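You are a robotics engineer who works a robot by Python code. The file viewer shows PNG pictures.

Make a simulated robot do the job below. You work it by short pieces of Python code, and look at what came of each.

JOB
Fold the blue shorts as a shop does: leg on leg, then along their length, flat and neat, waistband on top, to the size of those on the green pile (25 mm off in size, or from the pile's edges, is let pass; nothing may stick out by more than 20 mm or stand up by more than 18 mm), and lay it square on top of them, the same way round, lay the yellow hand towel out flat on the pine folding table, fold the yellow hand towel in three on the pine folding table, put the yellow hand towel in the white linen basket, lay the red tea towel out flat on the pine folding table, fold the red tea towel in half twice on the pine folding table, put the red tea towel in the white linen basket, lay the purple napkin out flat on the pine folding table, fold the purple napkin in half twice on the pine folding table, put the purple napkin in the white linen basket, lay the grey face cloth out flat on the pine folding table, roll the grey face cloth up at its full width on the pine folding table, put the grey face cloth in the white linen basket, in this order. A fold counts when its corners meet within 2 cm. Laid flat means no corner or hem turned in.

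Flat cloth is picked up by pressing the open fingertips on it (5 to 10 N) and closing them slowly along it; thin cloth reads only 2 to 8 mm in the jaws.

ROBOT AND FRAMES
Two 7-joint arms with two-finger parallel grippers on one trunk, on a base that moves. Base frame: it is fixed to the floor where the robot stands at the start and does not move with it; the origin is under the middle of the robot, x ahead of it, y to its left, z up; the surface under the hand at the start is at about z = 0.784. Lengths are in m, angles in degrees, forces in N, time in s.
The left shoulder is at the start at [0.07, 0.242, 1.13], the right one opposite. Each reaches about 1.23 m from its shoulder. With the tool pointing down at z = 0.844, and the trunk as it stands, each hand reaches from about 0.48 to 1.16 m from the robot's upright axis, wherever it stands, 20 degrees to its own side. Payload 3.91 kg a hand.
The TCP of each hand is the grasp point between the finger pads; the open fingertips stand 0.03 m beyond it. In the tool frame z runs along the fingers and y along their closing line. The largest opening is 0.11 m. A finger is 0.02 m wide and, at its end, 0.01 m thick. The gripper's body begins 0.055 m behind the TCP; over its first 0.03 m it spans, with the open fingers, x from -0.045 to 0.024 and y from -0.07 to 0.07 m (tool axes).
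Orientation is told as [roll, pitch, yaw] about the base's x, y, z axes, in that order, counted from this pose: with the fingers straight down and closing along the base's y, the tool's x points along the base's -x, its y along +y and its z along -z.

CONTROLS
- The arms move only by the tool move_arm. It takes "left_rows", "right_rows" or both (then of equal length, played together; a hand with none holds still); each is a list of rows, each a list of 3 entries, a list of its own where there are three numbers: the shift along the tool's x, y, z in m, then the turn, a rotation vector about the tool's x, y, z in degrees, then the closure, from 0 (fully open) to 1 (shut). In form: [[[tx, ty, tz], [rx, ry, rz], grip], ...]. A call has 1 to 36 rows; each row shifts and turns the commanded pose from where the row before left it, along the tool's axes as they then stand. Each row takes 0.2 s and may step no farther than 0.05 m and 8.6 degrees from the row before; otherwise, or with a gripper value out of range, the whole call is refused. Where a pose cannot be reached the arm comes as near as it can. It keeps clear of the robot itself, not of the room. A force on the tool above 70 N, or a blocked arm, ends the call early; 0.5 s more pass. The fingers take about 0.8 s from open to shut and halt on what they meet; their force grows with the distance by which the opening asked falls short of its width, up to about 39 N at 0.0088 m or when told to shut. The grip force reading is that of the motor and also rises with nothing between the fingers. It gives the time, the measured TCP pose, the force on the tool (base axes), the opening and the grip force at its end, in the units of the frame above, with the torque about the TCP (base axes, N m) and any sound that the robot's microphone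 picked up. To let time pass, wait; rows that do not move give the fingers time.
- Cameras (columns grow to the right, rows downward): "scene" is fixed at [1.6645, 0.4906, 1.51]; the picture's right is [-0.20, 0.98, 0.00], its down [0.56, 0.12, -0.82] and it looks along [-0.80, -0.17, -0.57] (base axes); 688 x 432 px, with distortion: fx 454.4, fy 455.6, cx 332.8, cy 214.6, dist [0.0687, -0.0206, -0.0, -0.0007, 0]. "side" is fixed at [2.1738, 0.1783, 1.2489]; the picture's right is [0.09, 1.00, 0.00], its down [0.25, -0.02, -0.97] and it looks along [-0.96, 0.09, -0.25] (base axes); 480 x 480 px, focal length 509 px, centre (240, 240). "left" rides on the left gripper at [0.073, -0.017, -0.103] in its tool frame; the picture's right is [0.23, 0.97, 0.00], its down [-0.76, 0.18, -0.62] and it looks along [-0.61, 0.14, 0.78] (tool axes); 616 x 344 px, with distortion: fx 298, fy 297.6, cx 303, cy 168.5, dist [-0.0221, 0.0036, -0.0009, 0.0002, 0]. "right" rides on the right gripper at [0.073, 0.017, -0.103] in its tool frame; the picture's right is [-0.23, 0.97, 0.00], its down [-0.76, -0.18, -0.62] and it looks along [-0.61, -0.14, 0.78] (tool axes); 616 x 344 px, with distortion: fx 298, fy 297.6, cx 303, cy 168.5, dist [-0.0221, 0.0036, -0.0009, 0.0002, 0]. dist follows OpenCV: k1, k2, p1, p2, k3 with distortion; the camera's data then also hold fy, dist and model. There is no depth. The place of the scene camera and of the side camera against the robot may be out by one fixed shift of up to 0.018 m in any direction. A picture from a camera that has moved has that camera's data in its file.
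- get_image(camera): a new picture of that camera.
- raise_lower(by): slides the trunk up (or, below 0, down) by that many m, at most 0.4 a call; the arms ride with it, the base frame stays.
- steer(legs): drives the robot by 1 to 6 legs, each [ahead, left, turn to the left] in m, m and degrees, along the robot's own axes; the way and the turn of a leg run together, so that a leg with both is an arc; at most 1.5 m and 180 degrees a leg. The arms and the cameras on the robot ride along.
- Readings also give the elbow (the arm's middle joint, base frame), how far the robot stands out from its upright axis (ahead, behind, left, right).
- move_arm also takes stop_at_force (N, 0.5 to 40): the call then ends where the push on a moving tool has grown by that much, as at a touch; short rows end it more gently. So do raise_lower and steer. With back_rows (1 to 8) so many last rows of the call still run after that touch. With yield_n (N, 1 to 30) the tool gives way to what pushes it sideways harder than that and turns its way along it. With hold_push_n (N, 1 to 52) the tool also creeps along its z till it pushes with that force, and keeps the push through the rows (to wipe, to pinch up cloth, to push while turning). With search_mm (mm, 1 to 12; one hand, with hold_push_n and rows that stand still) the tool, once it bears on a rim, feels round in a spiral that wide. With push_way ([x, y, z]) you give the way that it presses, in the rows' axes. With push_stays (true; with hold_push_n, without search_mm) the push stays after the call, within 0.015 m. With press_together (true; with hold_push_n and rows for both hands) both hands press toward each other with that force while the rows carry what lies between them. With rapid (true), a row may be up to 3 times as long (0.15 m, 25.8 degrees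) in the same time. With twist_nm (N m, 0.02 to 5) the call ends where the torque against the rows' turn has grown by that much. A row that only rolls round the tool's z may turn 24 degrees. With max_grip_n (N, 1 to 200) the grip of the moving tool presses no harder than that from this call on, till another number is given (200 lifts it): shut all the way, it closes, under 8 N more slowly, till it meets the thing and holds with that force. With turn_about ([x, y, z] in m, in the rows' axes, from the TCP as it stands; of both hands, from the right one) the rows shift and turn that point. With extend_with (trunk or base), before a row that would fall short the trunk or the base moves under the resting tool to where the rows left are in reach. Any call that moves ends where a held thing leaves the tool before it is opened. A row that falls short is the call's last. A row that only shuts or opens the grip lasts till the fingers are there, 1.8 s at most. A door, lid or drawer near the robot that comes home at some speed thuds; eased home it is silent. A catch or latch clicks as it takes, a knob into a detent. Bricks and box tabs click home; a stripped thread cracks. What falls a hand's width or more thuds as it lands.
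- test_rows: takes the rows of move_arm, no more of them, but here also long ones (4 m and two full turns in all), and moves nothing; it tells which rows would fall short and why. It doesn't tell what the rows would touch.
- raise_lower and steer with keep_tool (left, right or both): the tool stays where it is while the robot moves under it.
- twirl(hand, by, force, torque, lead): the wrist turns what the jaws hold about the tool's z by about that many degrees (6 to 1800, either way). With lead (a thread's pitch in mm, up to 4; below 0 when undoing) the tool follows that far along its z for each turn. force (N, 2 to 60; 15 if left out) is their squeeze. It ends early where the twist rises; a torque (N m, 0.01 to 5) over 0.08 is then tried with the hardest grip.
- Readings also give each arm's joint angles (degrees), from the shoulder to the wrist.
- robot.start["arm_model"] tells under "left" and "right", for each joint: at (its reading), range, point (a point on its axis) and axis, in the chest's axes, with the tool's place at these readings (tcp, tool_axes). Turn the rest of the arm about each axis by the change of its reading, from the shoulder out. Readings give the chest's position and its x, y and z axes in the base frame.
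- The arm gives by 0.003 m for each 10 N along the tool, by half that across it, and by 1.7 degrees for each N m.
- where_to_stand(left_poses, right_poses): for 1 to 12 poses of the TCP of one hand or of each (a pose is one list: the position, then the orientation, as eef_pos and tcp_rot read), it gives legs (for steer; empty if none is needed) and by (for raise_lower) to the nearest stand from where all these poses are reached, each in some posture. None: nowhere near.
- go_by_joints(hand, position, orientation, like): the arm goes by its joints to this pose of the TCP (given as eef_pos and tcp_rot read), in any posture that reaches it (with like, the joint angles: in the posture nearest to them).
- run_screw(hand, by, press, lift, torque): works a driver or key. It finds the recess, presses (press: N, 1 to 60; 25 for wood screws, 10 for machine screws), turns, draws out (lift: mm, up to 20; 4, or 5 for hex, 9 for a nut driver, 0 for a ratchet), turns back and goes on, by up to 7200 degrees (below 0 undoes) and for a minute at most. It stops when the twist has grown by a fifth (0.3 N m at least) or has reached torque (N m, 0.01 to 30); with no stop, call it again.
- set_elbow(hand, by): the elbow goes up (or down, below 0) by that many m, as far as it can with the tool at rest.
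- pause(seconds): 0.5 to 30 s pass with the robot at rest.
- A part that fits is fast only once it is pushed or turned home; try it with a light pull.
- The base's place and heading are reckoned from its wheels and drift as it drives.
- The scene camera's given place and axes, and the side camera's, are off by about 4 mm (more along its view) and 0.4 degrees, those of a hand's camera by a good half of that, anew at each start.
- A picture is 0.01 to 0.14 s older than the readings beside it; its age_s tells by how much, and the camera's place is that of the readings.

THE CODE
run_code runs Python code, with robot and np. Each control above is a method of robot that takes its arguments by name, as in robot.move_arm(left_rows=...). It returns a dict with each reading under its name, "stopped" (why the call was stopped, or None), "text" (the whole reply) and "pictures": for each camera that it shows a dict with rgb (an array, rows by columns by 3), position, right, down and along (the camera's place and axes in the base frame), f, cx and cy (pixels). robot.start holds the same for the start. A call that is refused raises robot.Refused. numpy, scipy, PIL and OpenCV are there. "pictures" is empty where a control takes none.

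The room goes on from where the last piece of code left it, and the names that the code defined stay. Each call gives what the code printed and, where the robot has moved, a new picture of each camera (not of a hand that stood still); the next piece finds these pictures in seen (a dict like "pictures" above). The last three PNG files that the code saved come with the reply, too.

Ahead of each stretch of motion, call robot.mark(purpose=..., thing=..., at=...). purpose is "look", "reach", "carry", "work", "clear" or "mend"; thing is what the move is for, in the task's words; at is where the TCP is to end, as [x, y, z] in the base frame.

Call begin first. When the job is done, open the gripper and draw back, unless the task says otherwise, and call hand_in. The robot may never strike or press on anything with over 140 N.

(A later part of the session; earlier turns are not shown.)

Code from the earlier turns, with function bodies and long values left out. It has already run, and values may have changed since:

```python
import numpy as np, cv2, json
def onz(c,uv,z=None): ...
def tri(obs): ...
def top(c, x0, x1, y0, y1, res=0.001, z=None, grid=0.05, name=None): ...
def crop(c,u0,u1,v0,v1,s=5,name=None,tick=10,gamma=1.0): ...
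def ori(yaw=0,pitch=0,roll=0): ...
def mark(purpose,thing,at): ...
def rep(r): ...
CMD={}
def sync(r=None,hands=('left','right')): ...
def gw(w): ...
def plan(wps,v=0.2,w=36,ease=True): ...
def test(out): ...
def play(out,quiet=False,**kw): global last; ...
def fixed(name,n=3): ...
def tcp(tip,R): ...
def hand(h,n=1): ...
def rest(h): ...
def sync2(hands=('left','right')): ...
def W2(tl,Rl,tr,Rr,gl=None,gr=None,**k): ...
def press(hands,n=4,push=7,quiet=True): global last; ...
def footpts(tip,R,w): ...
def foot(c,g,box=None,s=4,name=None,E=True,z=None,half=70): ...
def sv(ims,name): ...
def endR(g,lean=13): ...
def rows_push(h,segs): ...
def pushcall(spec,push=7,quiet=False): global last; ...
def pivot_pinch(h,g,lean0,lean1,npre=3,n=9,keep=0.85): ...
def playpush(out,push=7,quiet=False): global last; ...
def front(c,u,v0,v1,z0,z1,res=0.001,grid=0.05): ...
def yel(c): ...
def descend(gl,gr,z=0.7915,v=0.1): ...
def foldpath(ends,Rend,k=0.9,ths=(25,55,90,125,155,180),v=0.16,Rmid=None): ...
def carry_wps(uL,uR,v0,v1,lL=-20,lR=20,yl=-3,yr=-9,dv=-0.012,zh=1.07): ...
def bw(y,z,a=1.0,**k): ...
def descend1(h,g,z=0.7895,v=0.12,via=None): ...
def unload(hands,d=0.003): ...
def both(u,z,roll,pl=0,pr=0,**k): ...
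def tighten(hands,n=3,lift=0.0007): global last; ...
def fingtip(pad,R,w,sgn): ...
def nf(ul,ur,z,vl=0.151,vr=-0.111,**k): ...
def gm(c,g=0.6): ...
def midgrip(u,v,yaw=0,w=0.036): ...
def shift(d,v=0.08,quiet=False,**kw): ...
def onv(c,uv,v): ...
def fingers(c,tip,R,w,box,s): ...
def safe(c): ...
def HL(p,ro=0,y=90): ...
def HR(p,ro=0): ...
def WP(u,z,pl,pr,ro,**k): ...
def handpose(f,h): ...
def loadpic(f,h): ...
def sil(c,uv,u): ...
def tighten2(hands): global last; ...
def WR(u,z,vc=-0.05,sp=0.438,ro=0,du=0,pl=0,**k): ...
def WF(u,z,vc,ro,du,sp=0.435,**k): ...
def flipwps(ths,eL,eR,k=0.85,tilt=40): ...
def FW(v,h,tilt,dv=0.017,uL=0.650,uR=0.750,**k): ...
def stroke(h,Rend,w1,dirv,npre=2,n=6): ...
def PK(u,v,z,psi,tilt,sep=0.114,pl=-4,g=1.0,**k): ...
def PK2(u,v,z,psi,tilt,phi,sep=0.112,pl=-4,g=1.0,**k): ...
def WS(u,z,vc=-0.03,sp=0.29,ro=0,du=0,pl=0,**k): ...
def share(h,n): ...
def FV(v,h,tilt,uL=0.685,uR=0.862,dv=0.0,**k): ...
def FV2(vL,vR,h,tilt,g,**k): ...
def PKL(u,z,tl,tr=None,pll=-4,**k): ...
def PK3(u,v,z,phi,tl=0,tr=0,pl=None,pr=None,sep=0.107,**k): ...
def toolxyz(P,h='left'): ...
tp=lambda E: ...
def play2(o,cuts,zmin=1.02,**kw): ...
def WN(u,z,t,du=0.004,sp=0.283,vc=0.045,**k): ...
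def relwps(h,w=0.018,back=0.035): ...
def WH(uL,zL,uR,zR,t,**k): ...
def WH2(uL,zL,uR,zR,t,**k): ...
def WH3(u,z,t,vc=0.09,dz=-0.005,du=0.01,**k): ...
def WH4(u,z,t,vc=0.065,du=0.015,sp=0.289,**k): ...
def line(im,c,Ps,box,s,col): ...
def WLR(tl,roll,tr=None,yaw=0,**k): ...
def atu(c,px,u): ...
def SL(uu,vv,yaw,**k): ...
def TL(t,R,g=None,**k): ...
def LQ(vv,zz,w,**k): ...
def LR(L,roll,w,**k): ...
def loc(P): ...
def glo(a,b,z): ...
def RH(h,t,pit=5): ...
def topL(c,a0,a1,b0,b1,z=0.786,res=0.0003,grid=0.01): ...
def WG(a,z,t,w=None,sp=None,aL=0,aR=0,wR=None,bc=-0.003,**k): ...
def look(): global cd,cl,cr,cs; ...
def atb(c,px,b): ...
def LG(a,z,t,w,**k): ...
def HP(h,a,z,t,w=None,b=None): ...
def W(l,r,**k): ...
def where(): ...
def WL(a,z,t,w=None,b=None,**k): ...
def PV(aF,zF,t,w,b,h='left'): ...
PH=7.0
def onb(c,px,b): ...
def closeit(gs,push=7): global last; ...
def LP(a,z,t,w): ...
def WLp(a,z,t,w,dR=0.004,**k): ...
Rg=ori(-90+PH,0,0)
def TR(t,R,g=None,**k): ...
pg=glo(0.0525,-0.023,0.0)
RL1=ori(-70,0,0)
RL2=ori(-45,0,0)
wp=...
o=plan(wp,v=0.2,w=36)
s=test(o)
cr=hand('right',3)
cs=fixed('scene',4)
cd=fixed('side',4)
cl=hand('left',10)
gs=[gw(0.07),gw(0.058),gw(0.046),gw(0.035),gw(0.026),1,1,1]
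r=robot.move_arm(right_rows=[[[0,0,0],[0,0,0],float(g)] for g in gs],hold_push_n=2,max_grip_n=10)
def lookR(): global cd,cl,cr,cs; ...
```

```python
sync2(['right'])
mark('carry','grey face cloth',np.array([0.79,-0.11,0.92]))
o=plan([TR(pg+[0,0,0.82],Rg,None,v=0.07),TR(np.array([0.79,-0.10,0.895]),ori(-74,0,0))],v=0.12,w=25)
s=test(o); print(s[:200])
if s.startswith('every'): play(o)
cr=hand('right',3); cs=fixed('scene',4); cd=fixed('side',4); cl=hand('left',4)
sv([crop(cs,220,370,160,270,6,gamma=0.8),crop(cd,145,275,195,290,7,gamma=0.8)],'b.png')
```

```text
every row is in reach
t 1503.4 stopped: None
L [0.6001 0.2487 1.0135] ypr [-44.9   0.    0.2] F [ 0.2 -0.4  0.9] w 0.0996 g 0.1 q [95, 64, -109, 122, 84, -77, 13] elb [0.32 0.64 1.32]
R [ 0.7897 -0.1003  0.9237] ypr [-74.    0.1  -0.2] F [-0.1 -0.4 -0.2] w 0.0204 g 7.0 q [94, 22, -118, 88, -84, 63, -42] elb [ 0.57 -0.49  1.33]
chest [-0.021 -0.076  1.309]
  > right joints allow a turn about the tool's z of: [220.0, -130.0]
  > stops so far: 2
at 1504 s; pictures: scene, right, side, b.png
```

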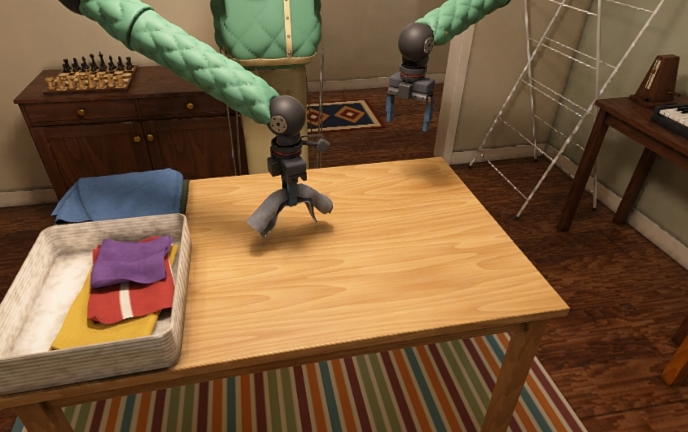

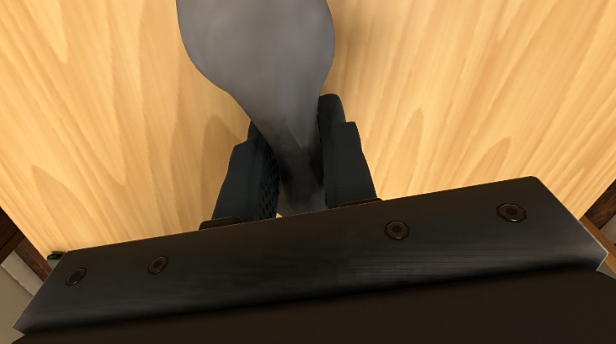

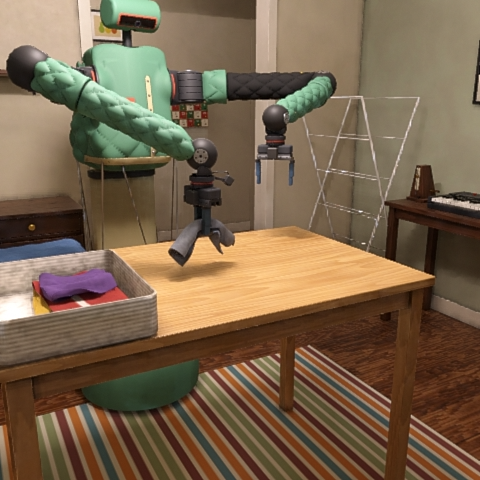

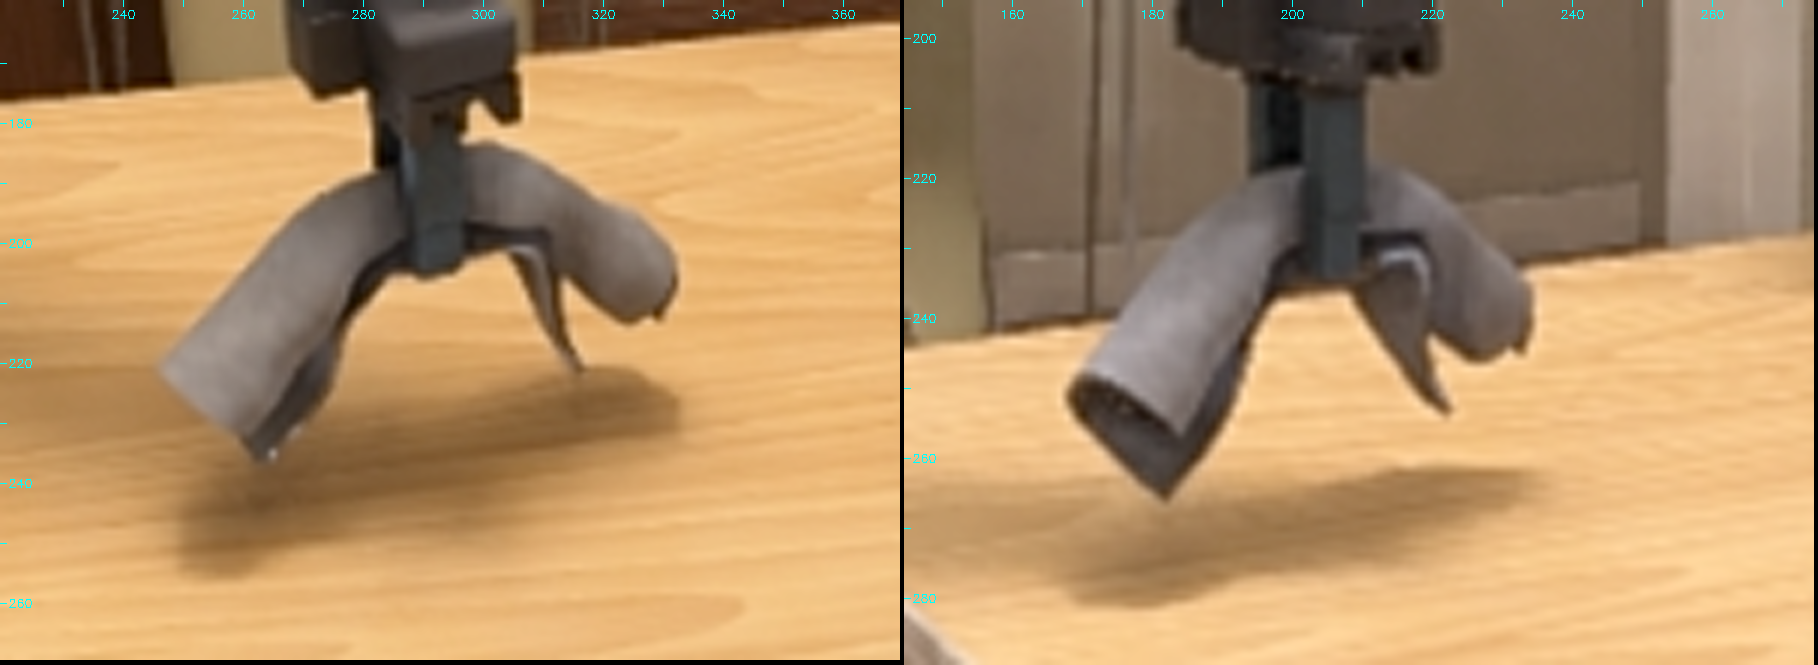

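```python
p,R=rest('right'); tp=p+0.03*R[:,2]
def inh(P): 
    d=P-tp; return np.array([d@(-R[:,0]), d@R[:,1], d[2]])   # along (+ = away from camera side), closing dir, up
print('tool y in table',R[:,1].round(2),'tool x',R[:,0].round(2))
for n_,a_,b_ in (('Lcorner',(316,221),(222.3,253.3)),('Rcorner',(263,236),(182,265.5)),('Rback',(246.5,221),(168,251)),('Rfront',(260,231.5),(184,256)),('Lcore',(329.5,212),(232.5,244.5)),('Lkink',(311,201),(219,231))):
    P,e=tri([(cs,a_),(cd,b_)]); print(n_,inh(P).round(3),e)
sv([crop(hand('left',6),100,400,120,260,4,gamma=0.6)],'a.png')
```

```text
tool y in table [ 0.96  0.27 -0.  ] tool x [-0.27  0.96  0.  ]
Lcorner [-0.064  0.013 -0.069] [[0.0, 0.1], [-0.1, -0.0]]
Rcorner [ 0.075  0.002 -0.079] [[0.2, 0.2], [-0.2, -0.2]]
Rback [ 0.107 -0.017 -0.035] [[0.2, 0.2], [-0.2, -0.1]]
Rfront [ 0.088  0.03  -0.043] [[0.4, 0.4], [-0.4, -0.3]]
Lcore [-0.099  0.019 -0.048] [[-0.1, -0.0], [0.0, 0.0]]
Lkink [-0.048  0.019  0.   ] [[-0.3, -0.3], [0.3, 0.2]]
at 1504 s; pictures: a.png
```

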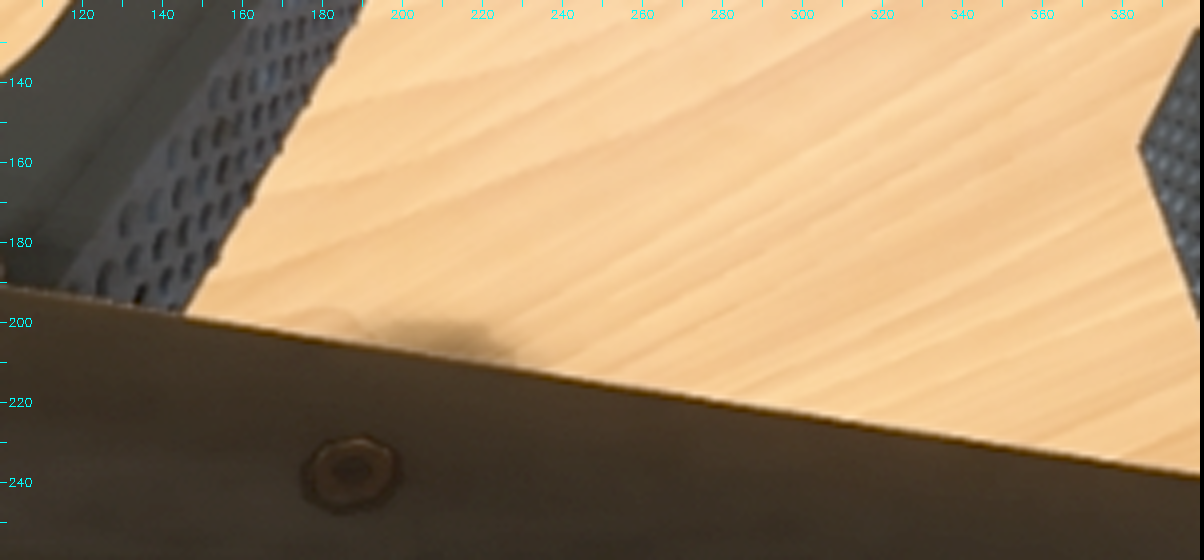

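```python
mark('carry','grey face cloth',np.array([0.89,-0.594,0.955]))
o=plan([TR(np.array([0.82,-0.18,0.98]),ori(-58,-3,0)),TR(np.array([0.865,-0.38,1.0]),ori(-25,-8,0)),TR(np.array([0.89,-0.55,0.985]),ori(-4,-14,-3)),TR(np.array([0.895,-0.594,0.928]),ori(0,-18,-4),v=0.1)],v=0.17,w=30)
s=test(o); print(s[:200])
if s.startswith('every'): play2(o,[0.6],zmin=1.08)
cr=hand('right',3); cs=fixed('scene',6); cd=fixed('side',6)
sv([crop(cr,0,616,0,344,2,gamma=0.8)],'a.png')
sv([crop(cs,0,190,170,370,5,gamma=0.8),crop(cd,0,165,190,350,5,gamma=0.8)],'b.png')
```

```text
every row is in reach
  ! off right [-0.0021 -0.0019 -0.0014] 0.4
elbow [ 0.45 -0.68  1.37]
t 1509.3 stopped: None
L [0.6    0.2472 1.0147] ypr [-44.9   0.1   0.3] F [ 0.5 -0.3 -0.4] w 0.0996 g 0.0 q [95, 64, -109, 122, 84, -76, 13] elb [0.32 0.64 1.32]
R [ 0.8861 -0.5949  0.9512] ypr [ -0.3 -17.8  -3.8] F [-0.3  0.6  0. ] w 0.0173 g 7.1 q [96, 54, -120, 80, -95, 52, -148] elb [ 0.4  -0.74  1.33]
chest [-0.023 -0.078  1.314]
  > right joints allow a turn about the tool's z of: [320.0, -20.0]
  > stops so far: 2
  ! off right [ 0.0004 -0.003  -0.0053] 0.4
at 1510 s; pictures: scene, right, side, a.png, b.png
```

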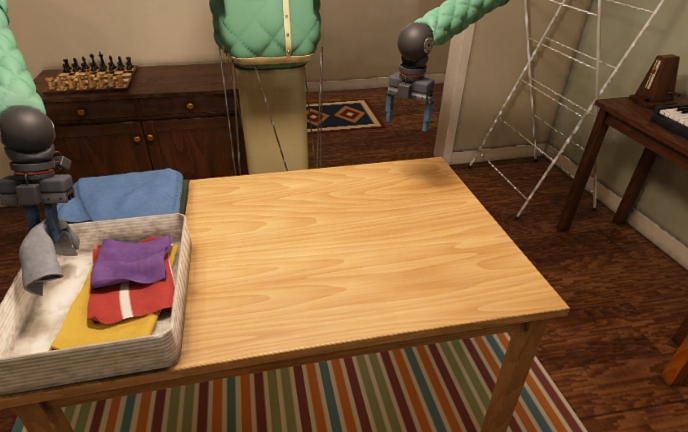

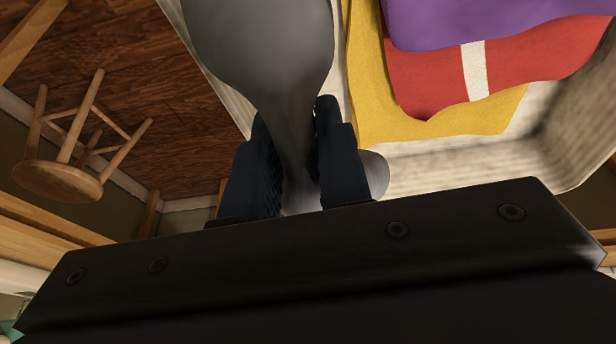

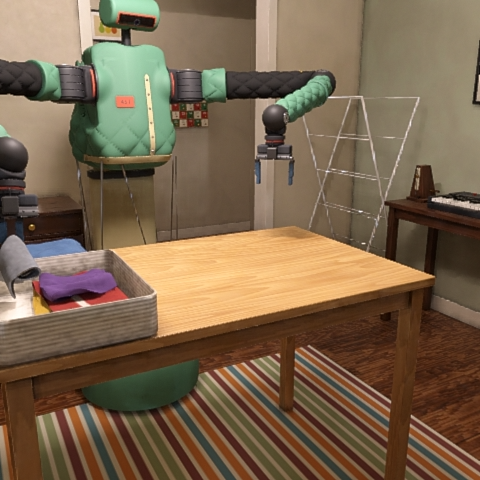

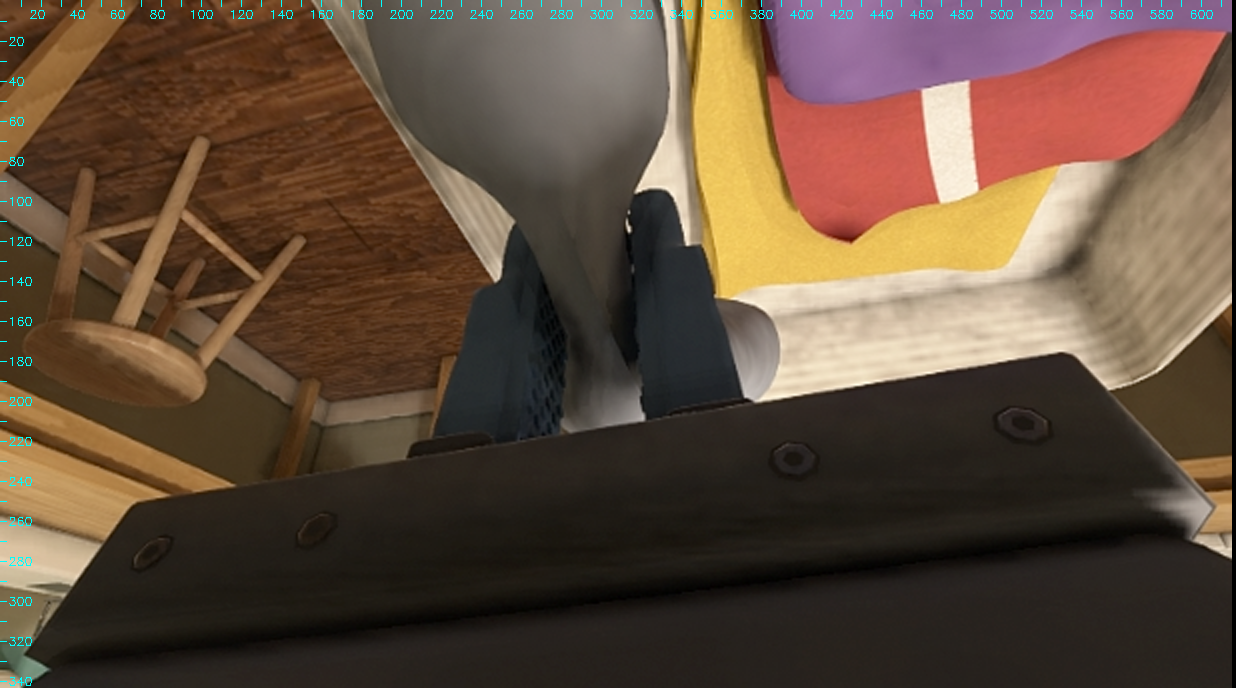

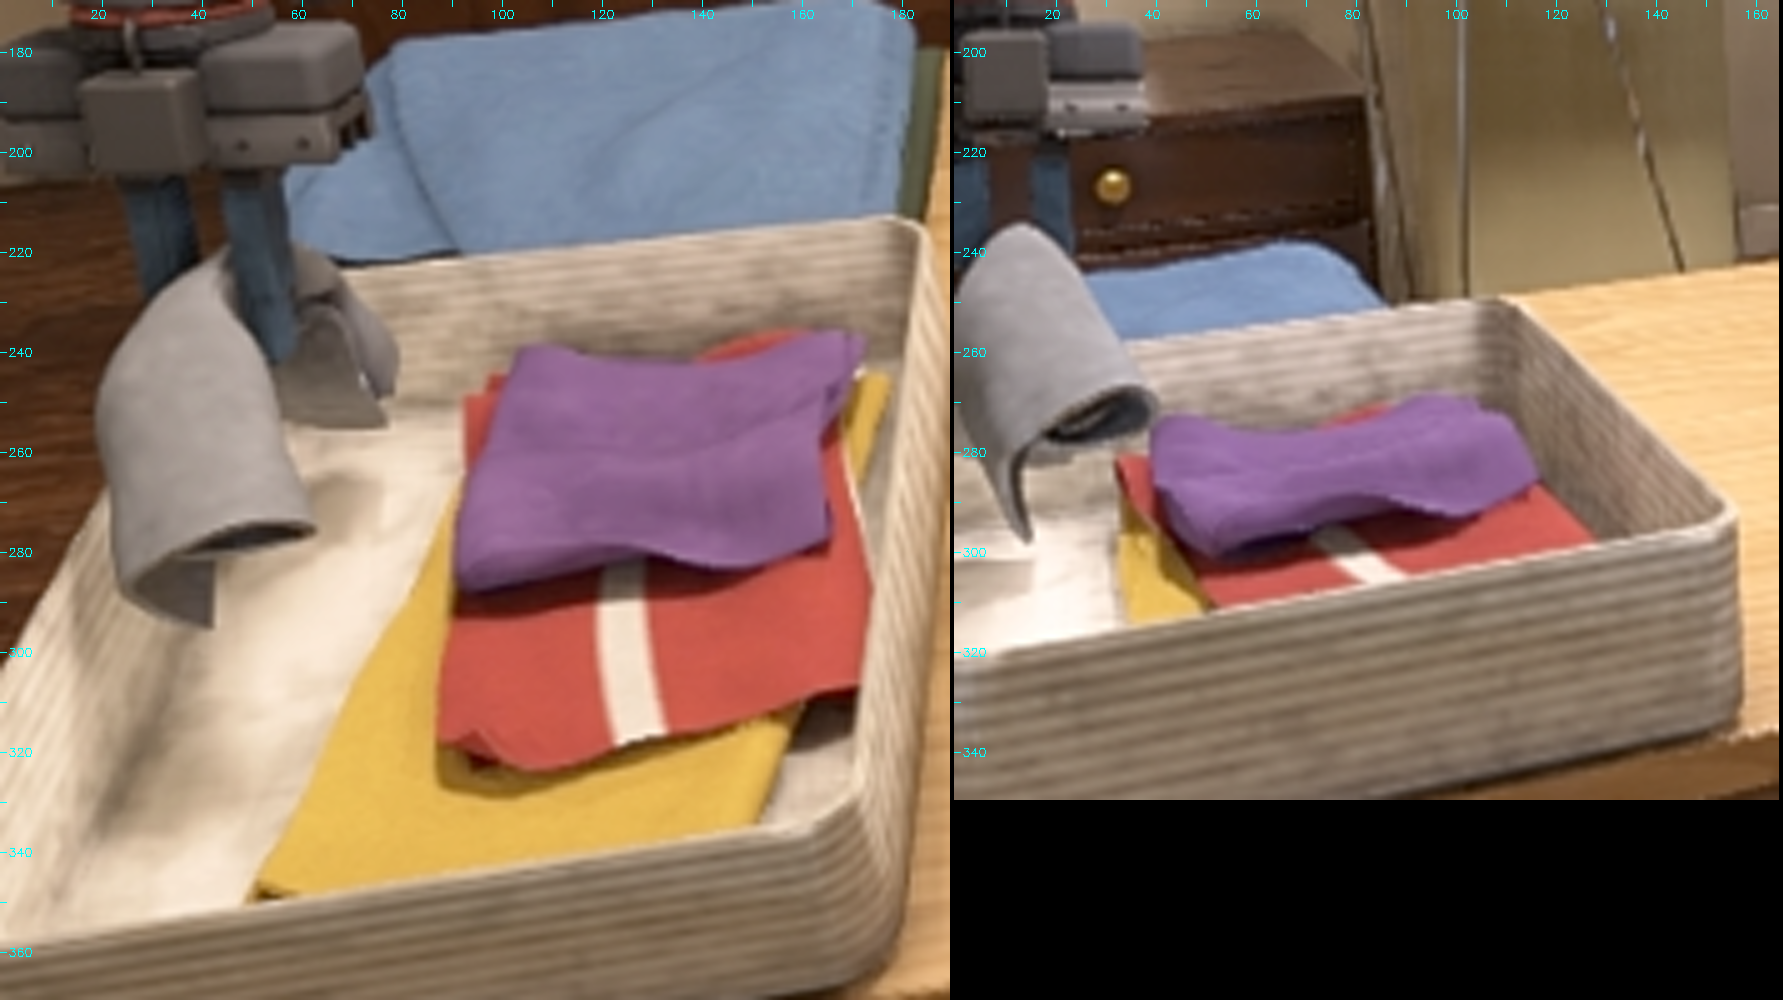

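```python
for n_,a_,b_ in (('farcorner',(42,295),(14,298)),('farfront',(62,275),(40,270)),('farback',(25,287),(11,279))):
    P,e=tri([(cs,a_),(cd,b_)]); print(n_,P.round(3),e)
print('near corner',[onz(cs,(77,254.5),z).round(3) for z in (0.83,0.84,0.85)])
print('rim',onz(cr,(158,0),0.873).round(3),onz(cr,(249,140),0.873).round(3))
print('yellow',onz(cr,(341,10),0.795).round(3),onz(cr,(346,80),0.795).round(3),onz(cr,(358,145),0.795).round(3))
p,R=rest('right'); print('tip',(p+0.03*R[:,2]).round(4))
```

```text
farcorner [ 0.969 -0.606  0.849] [[-0.0, -0.0], [0.0, 0.0]]
farfront [ 0.984 -0.55   0.906] [[-0.5, -0.4], [0.4, 0.4]]
farback [ 1.    -0.608  0.901] [[-0.2, -0.2], [0.2, 0.2]]
near corner [array([ 0.825, -0.585,  0.83 ]), array([ 0.838, -0.579,  0.84 ]), array([ 0.852, -0.573,  0.85 ])]
rim [ 0.846 -0.658  0.873] [ 0.962 -0.656  0.873]
yellow [ 0.918 -0.569  0.795] [ 0.988 -0.573  0.795] [ 1.095 -0.571  0.795]
tip [ 0.8958 -0.598   0.9222]
at 1510 s; pictures: none, as the robot has not moved
```

```python
mark('carry','grey face cloth',np.array([0.933,-0.612,0.835]))
dz=0.005; dv=0.003
o=plan([TR(np.array([0.897,-0.594+dv,0.878+dz]),ori(0,-18,-3),v=0.07),TR(np.array([0.918,-0.607+dv,0.856+dz]),ori(0,-14,-7)),TR(np.array([0.933,-0.617+dv,0.834+dz]),ori(0,-9,-10))],v=0.05,w=20)
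s=test(o); print(s[:200])
if s.startswith('every'): play(o)
def lookB():
    global cr,cs,cd
    cr=hand('right',3); cs=fixed('scene',6); cd=fixed('side',6)
    sv([crop(cr,0,616,0,344,2,gamma=0.8)],'a.png')
    sv([crop(cs,0,150,210,370,6,gamma=0.9),crop(cd,0,130,220,340,7,gamma=0.9)],'b.png')
    p,R=rest('right'); print('tip',(p+0.03*R[:,2]).round(4))
lookB()
```

```text
every row is in reach
t 1512.8 stopped: None
L [0.5999 0.2474 1.0147] ypr [-44.9   0.1   0.3] F [-0.3  0.2  0.1] w 0.0996 g 0.0 q [95, 64, -109, 122, 84, -77, 13] elb [0.32 0.64 1.32]
R [ 0.9264 -0.6095  0.8648] ypr [ 0.2 -8.9 -9.7] F [ 0.1  0.8 -0.7] w 0.0172 g 6.4 q [89, 43, -122, 63, -89, 56, -156] elb [ 0.47 -0.67  1.28]
chest [-0.021 -0.078  1.309]
  > right joints allow a turn about the tool's z of: [330.0, -10.0]
  > stops so far: 2
  ! off right [-0.002  -0.0007 -0.0034] 0.4
tip [ 0.9312 -0.6157  0.8359]
at 1513 s; pictures: scene, right, side, a.png, b.png
```

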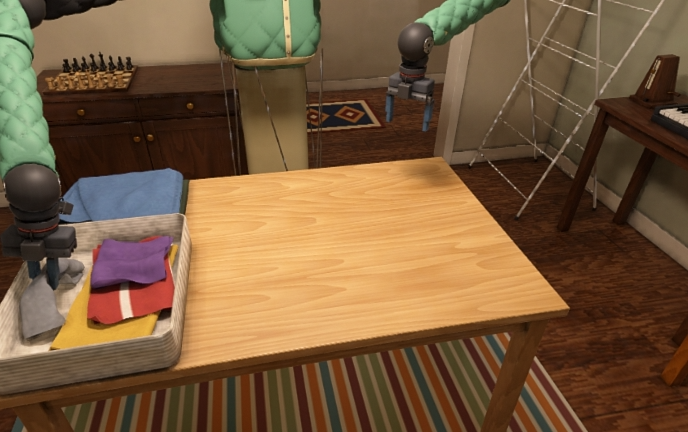

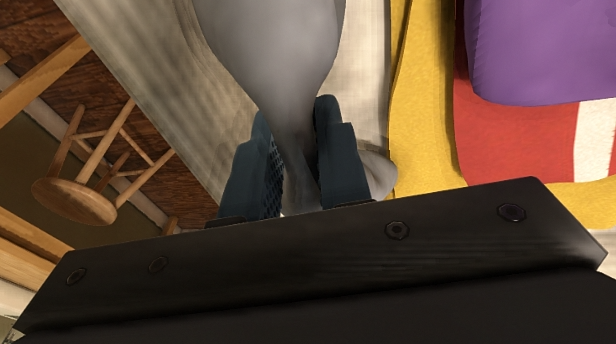

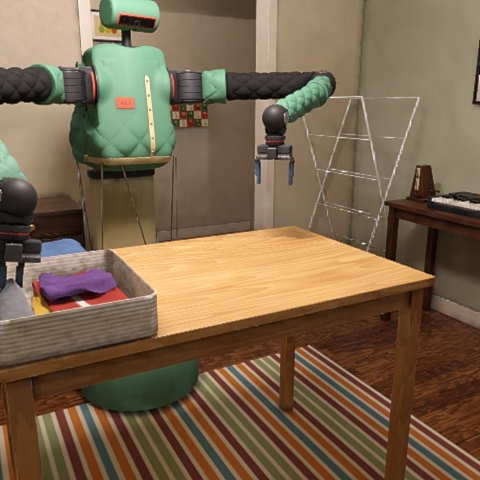

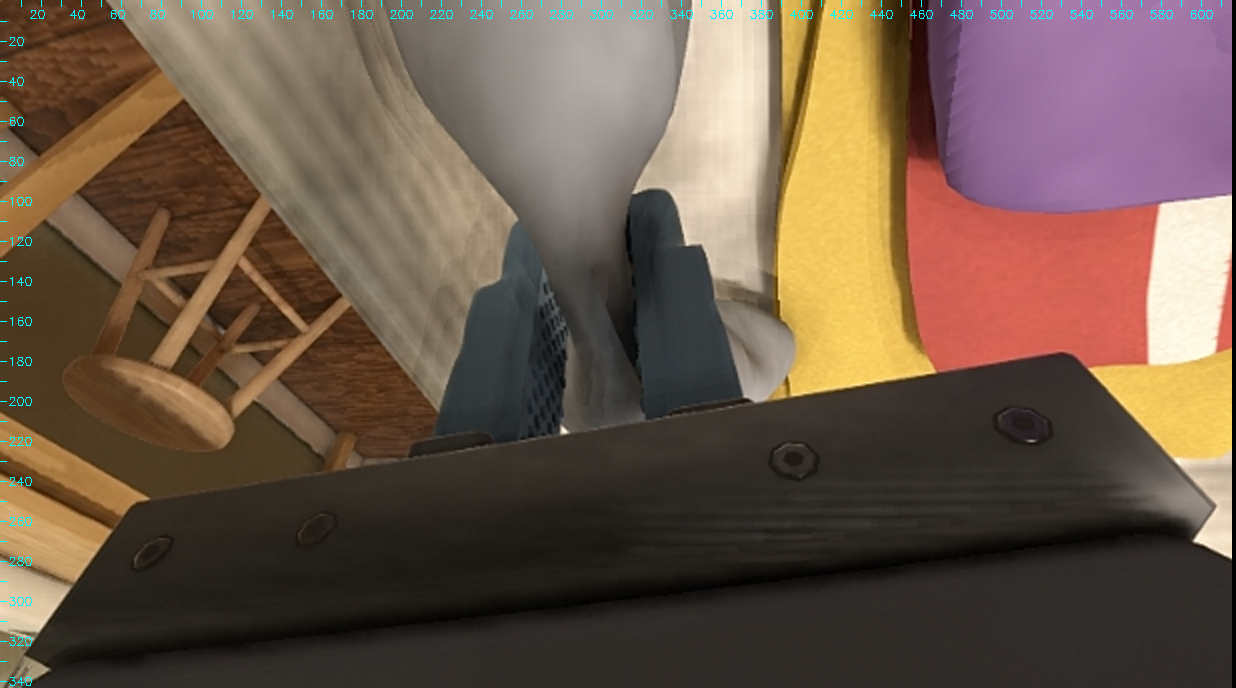

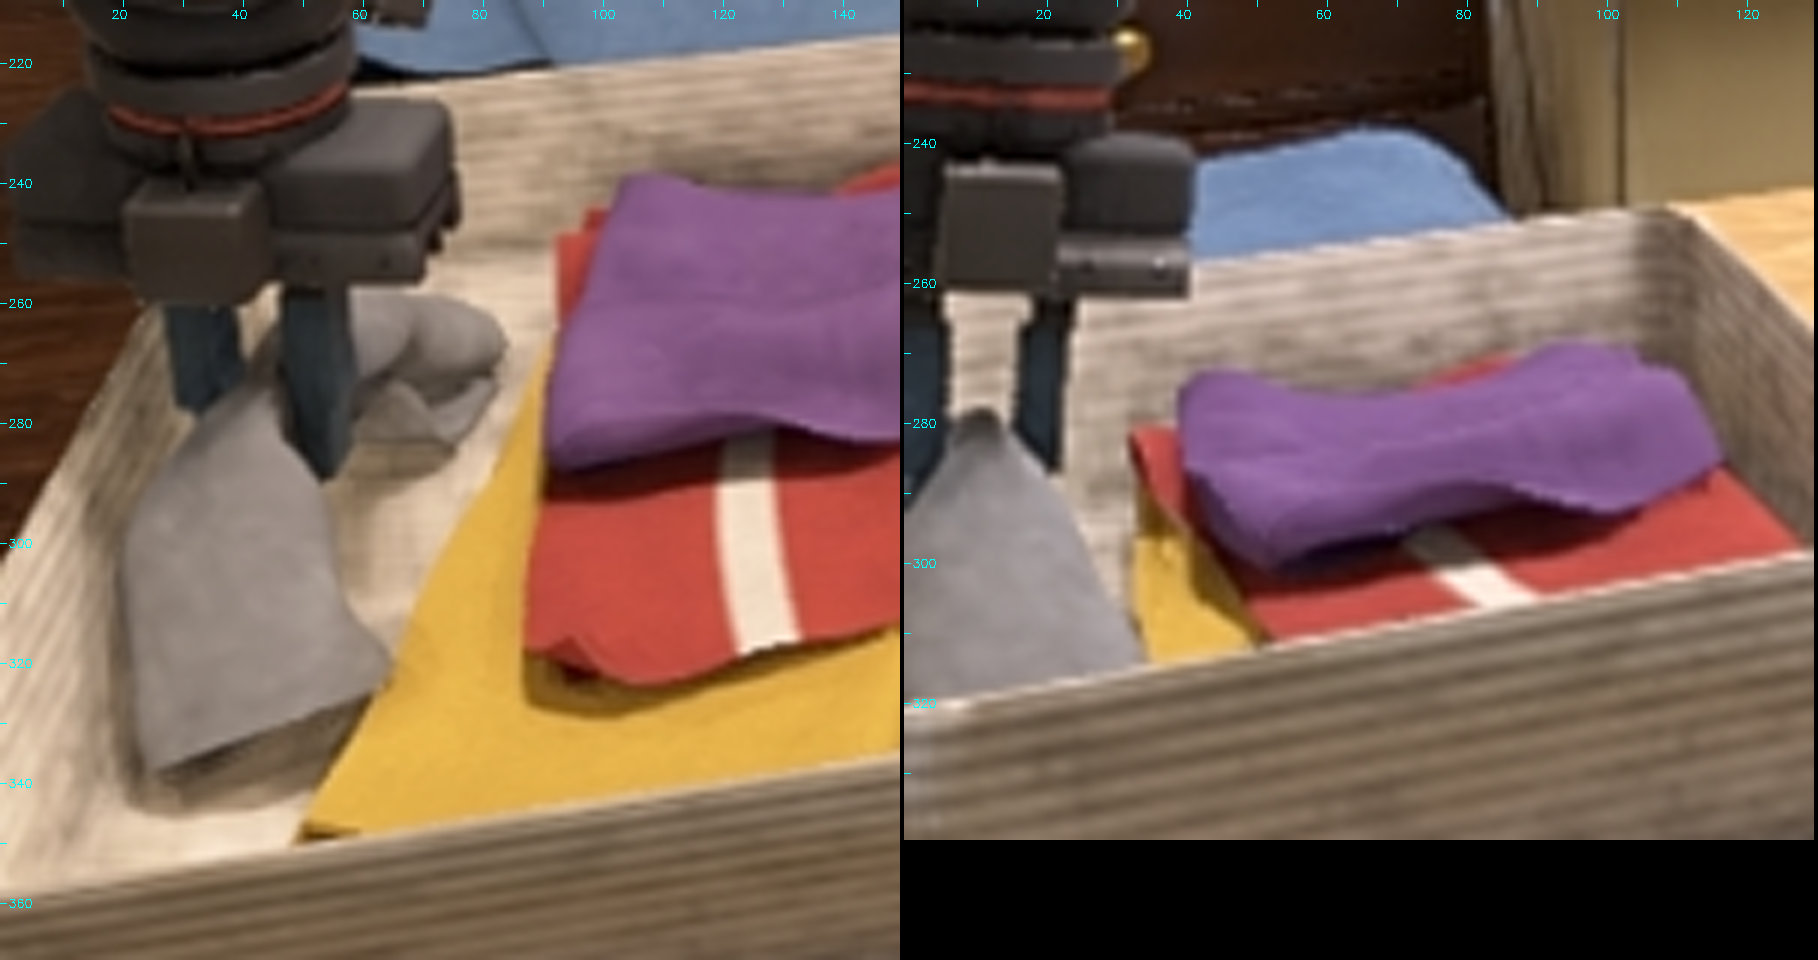

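```python
mark('carry','grey face cloth',np.array([0.935,-0.616,0.828]))
o=plan([TR(np.array([0.938,-0.622+dv,0.816+dz]),ori(0,-6,-11.5)),TR(np.array([0.938,-0.623+dv,0.799+dz]),ori(0,-4,-12))],v=0.03,w=20)
s=test(o); print(s[:200])
if s.startswith('every'): play(o,stop_at_force=4)
lookB()
```

```text
every row is in reach
t 1514.8 stopped: None
L [0.6001 0.2478 1.0145] ypr [-44.9   0.1   0.3] F [0.1 0.1 0.8] w 0.0996 g 0.0 q [95, 64, -109, 122, 84, -77, 13] elb [0.32 0.64 1.32]
R [ 0.9361 -0.6146  0.8293] ypr [  0.1  -4.  -11.8] F [-1.   0.5  0.6] w 0.0172 g 6.5 q [85, 39, -122, 55, -86, 59, -160] elb [ 0.49 -0.63  1.25]
chest [-0.021 -0.077  1.309]
  > right joints allow a turn about the tool's z of: [330.0, -10.0]
  > stops so far: 2
  ! off right [ 0.0002 -0.0008 -0.004 ] 0.2
tip [ 0.9378 -0.6196  0.8006]
at 1515 s; pictures: scene, right, side, a.png, b.png
```

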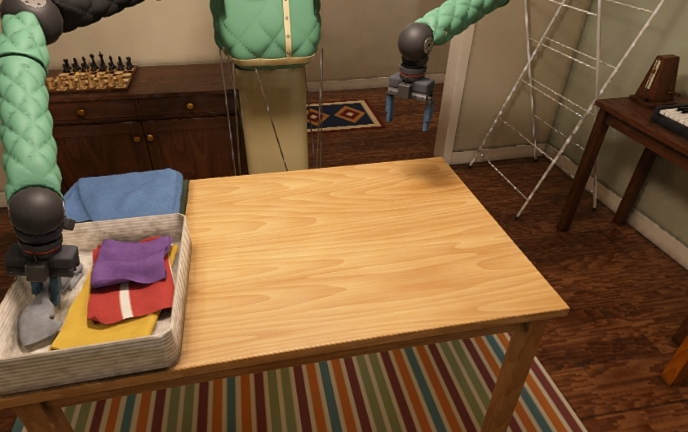

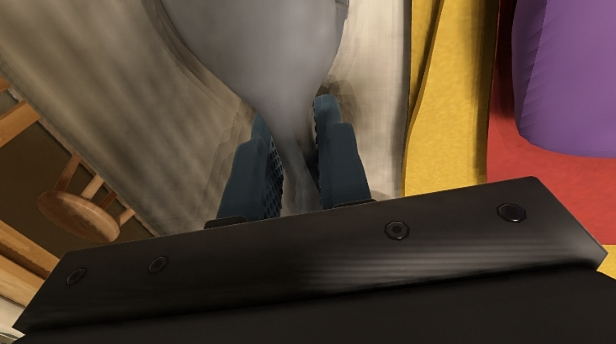

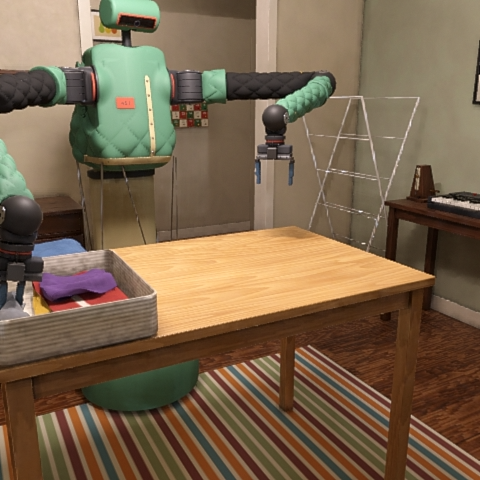

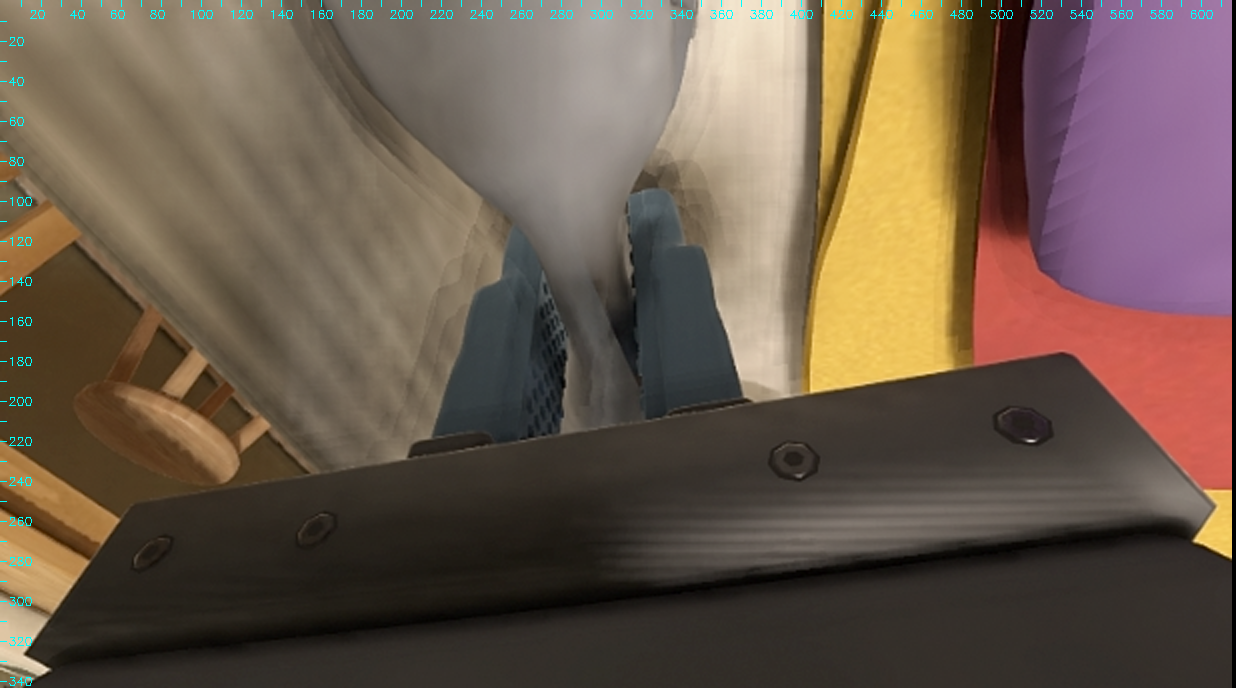

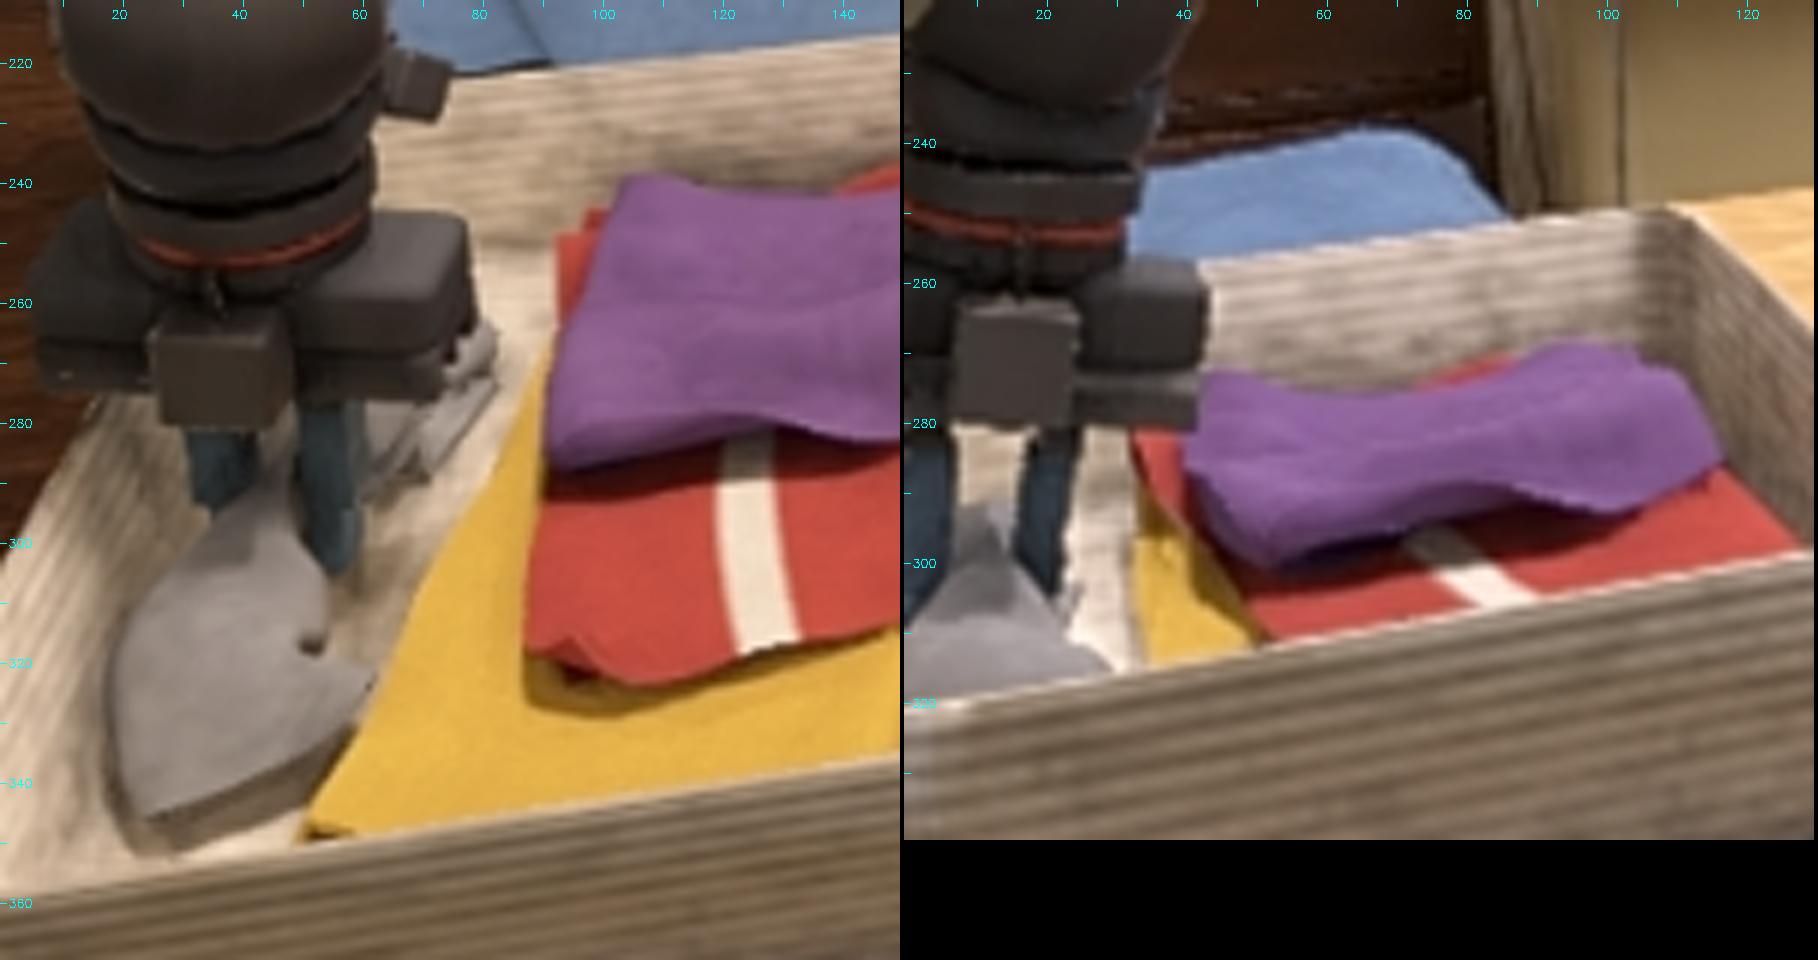

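```python
cs=fixed('scene',12)
for n_,px,z in (('farback',(24,345),0.805),('farfront',(62,321),0.80),('notch',(50,318),0.80),('neartail',(82.5,273.5),0.792),('nearcore',(82,266),0.81),('tailkink',(71,289),0.792)):
    print(n_,onz(cs,px,z).round(3))
sv([crop(cs,0,100,250,360,10,gamma=1.1),top(cs,0.76,1.12,-0.68,-0.50,z=0.80,res=0.00035,grid=0.02)],'a.png')
```

```text
farback [ 1.052 -0.624  0.805]
farfront [ 0.998 -0.577  0.8  ]
notch [ 0.985 -0.602  0.8  ]
neartail [ 0.848 -0.579  0.792]
nearcore [ 0.843 -0.576  0.81 ]
tailkink [ 0.896 -0.59   0.792]
at 1515 s; pictures: a.png
```

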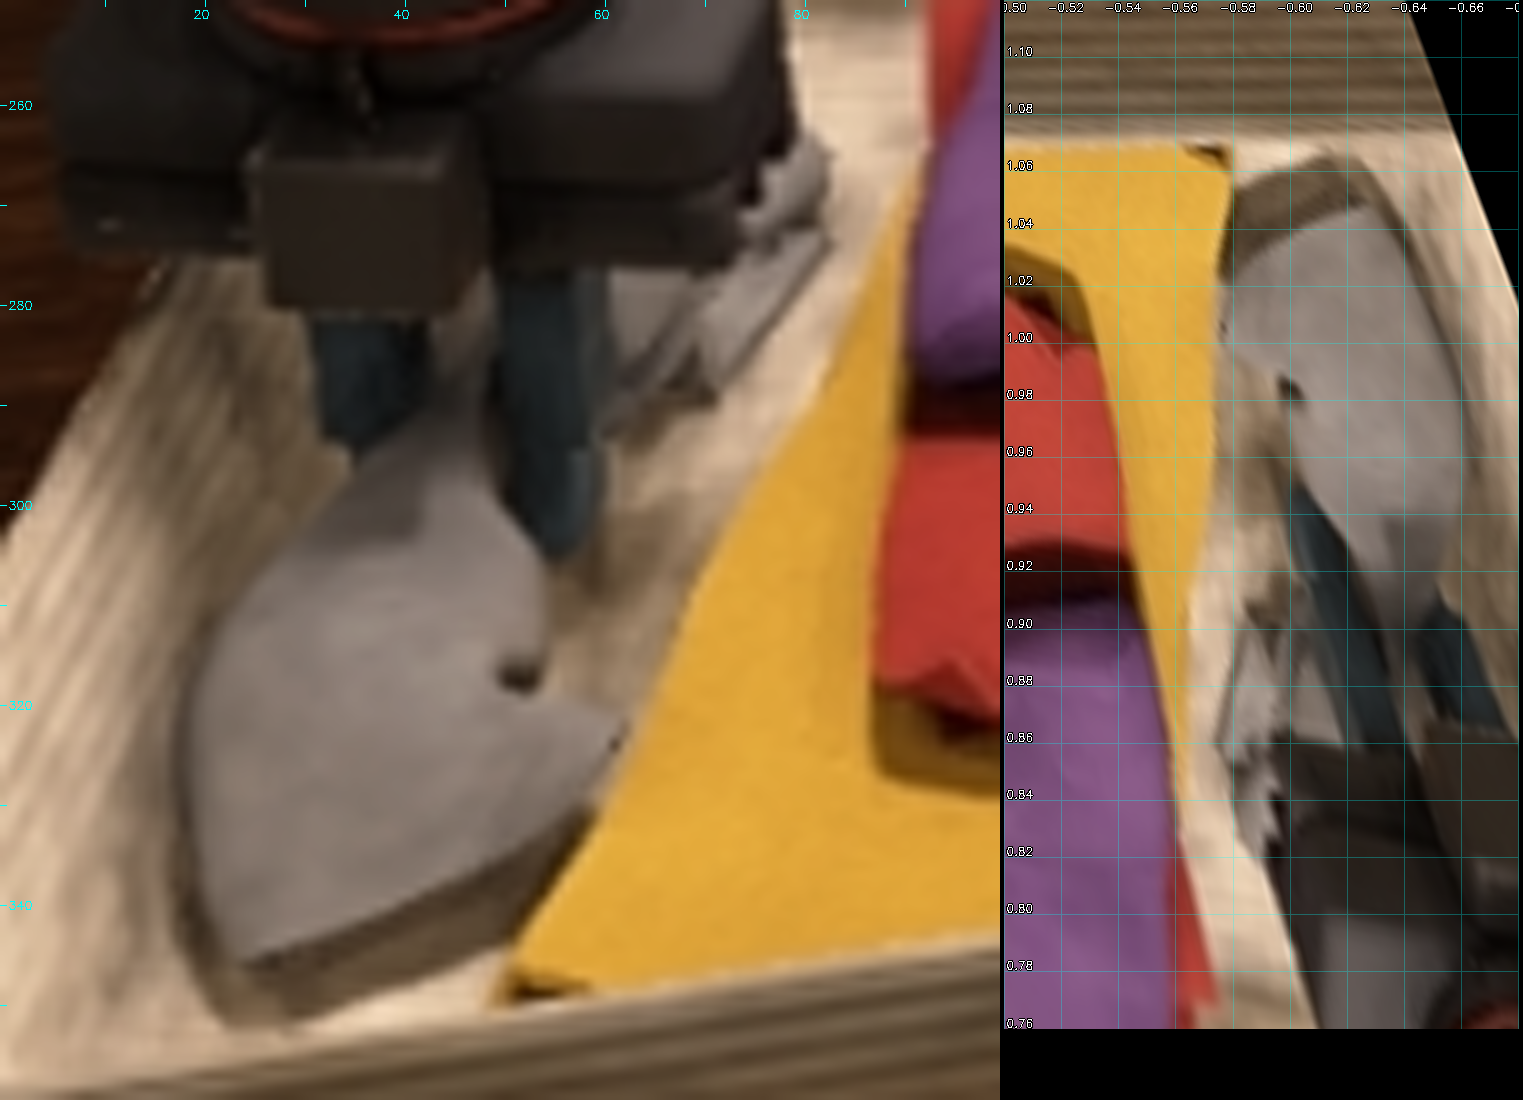

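```python
mark('carry','grey face cloth',np.array([0.935,-0.594,0.829]))
o=plan([TR(np.array([0.936,-0.600+dv,0.799+dz]),ori(0,-4,-7))],v=0.03,w=20)
s=test(o); print(s[:200])
if s.startswith('every'): play(o)
lookB()
sv([crop(cs,0,100,250,360,10,gamma=1.1),top(cs,0.76,1.12,-0.68,-0.50,z=0.80,res=0.00035,grid=0.02)],'b.png')
```

```text
every row is in reach
t 1516.0 stopped: None
L [0.6001 0.2478 1.0145] ypr [-44.9   0.1   0.3] F [ 0.4  0.3 -0.7] w 0.0996 g 0.1 q [95, 64, -109, 122, 84, -77, 13] elb [0.32 0.64 1.32]
R [ 0.9338 -0.5945  0.8285] ypr [ 0.2 -3.6 -6.9] F [-0.3 -1.   1.3] w 0.0173 g 6.4 q [84, 40, -119, 56, -83, 59, -162] elb [ 0.49 -0.64  1.25]
chest [-0.021 -0.077  1.309]
  > right joints allow a turn about the tool's z of: [330.0, -10.0]
  > stops so far: 2
  ! off right [-0.0001 -0.0012 -0.0052] 0.5
tip [ 0.9361 -0.5993  0.7994]
at 1516 s; pictures: scene, right, side, a.png, b.png
```

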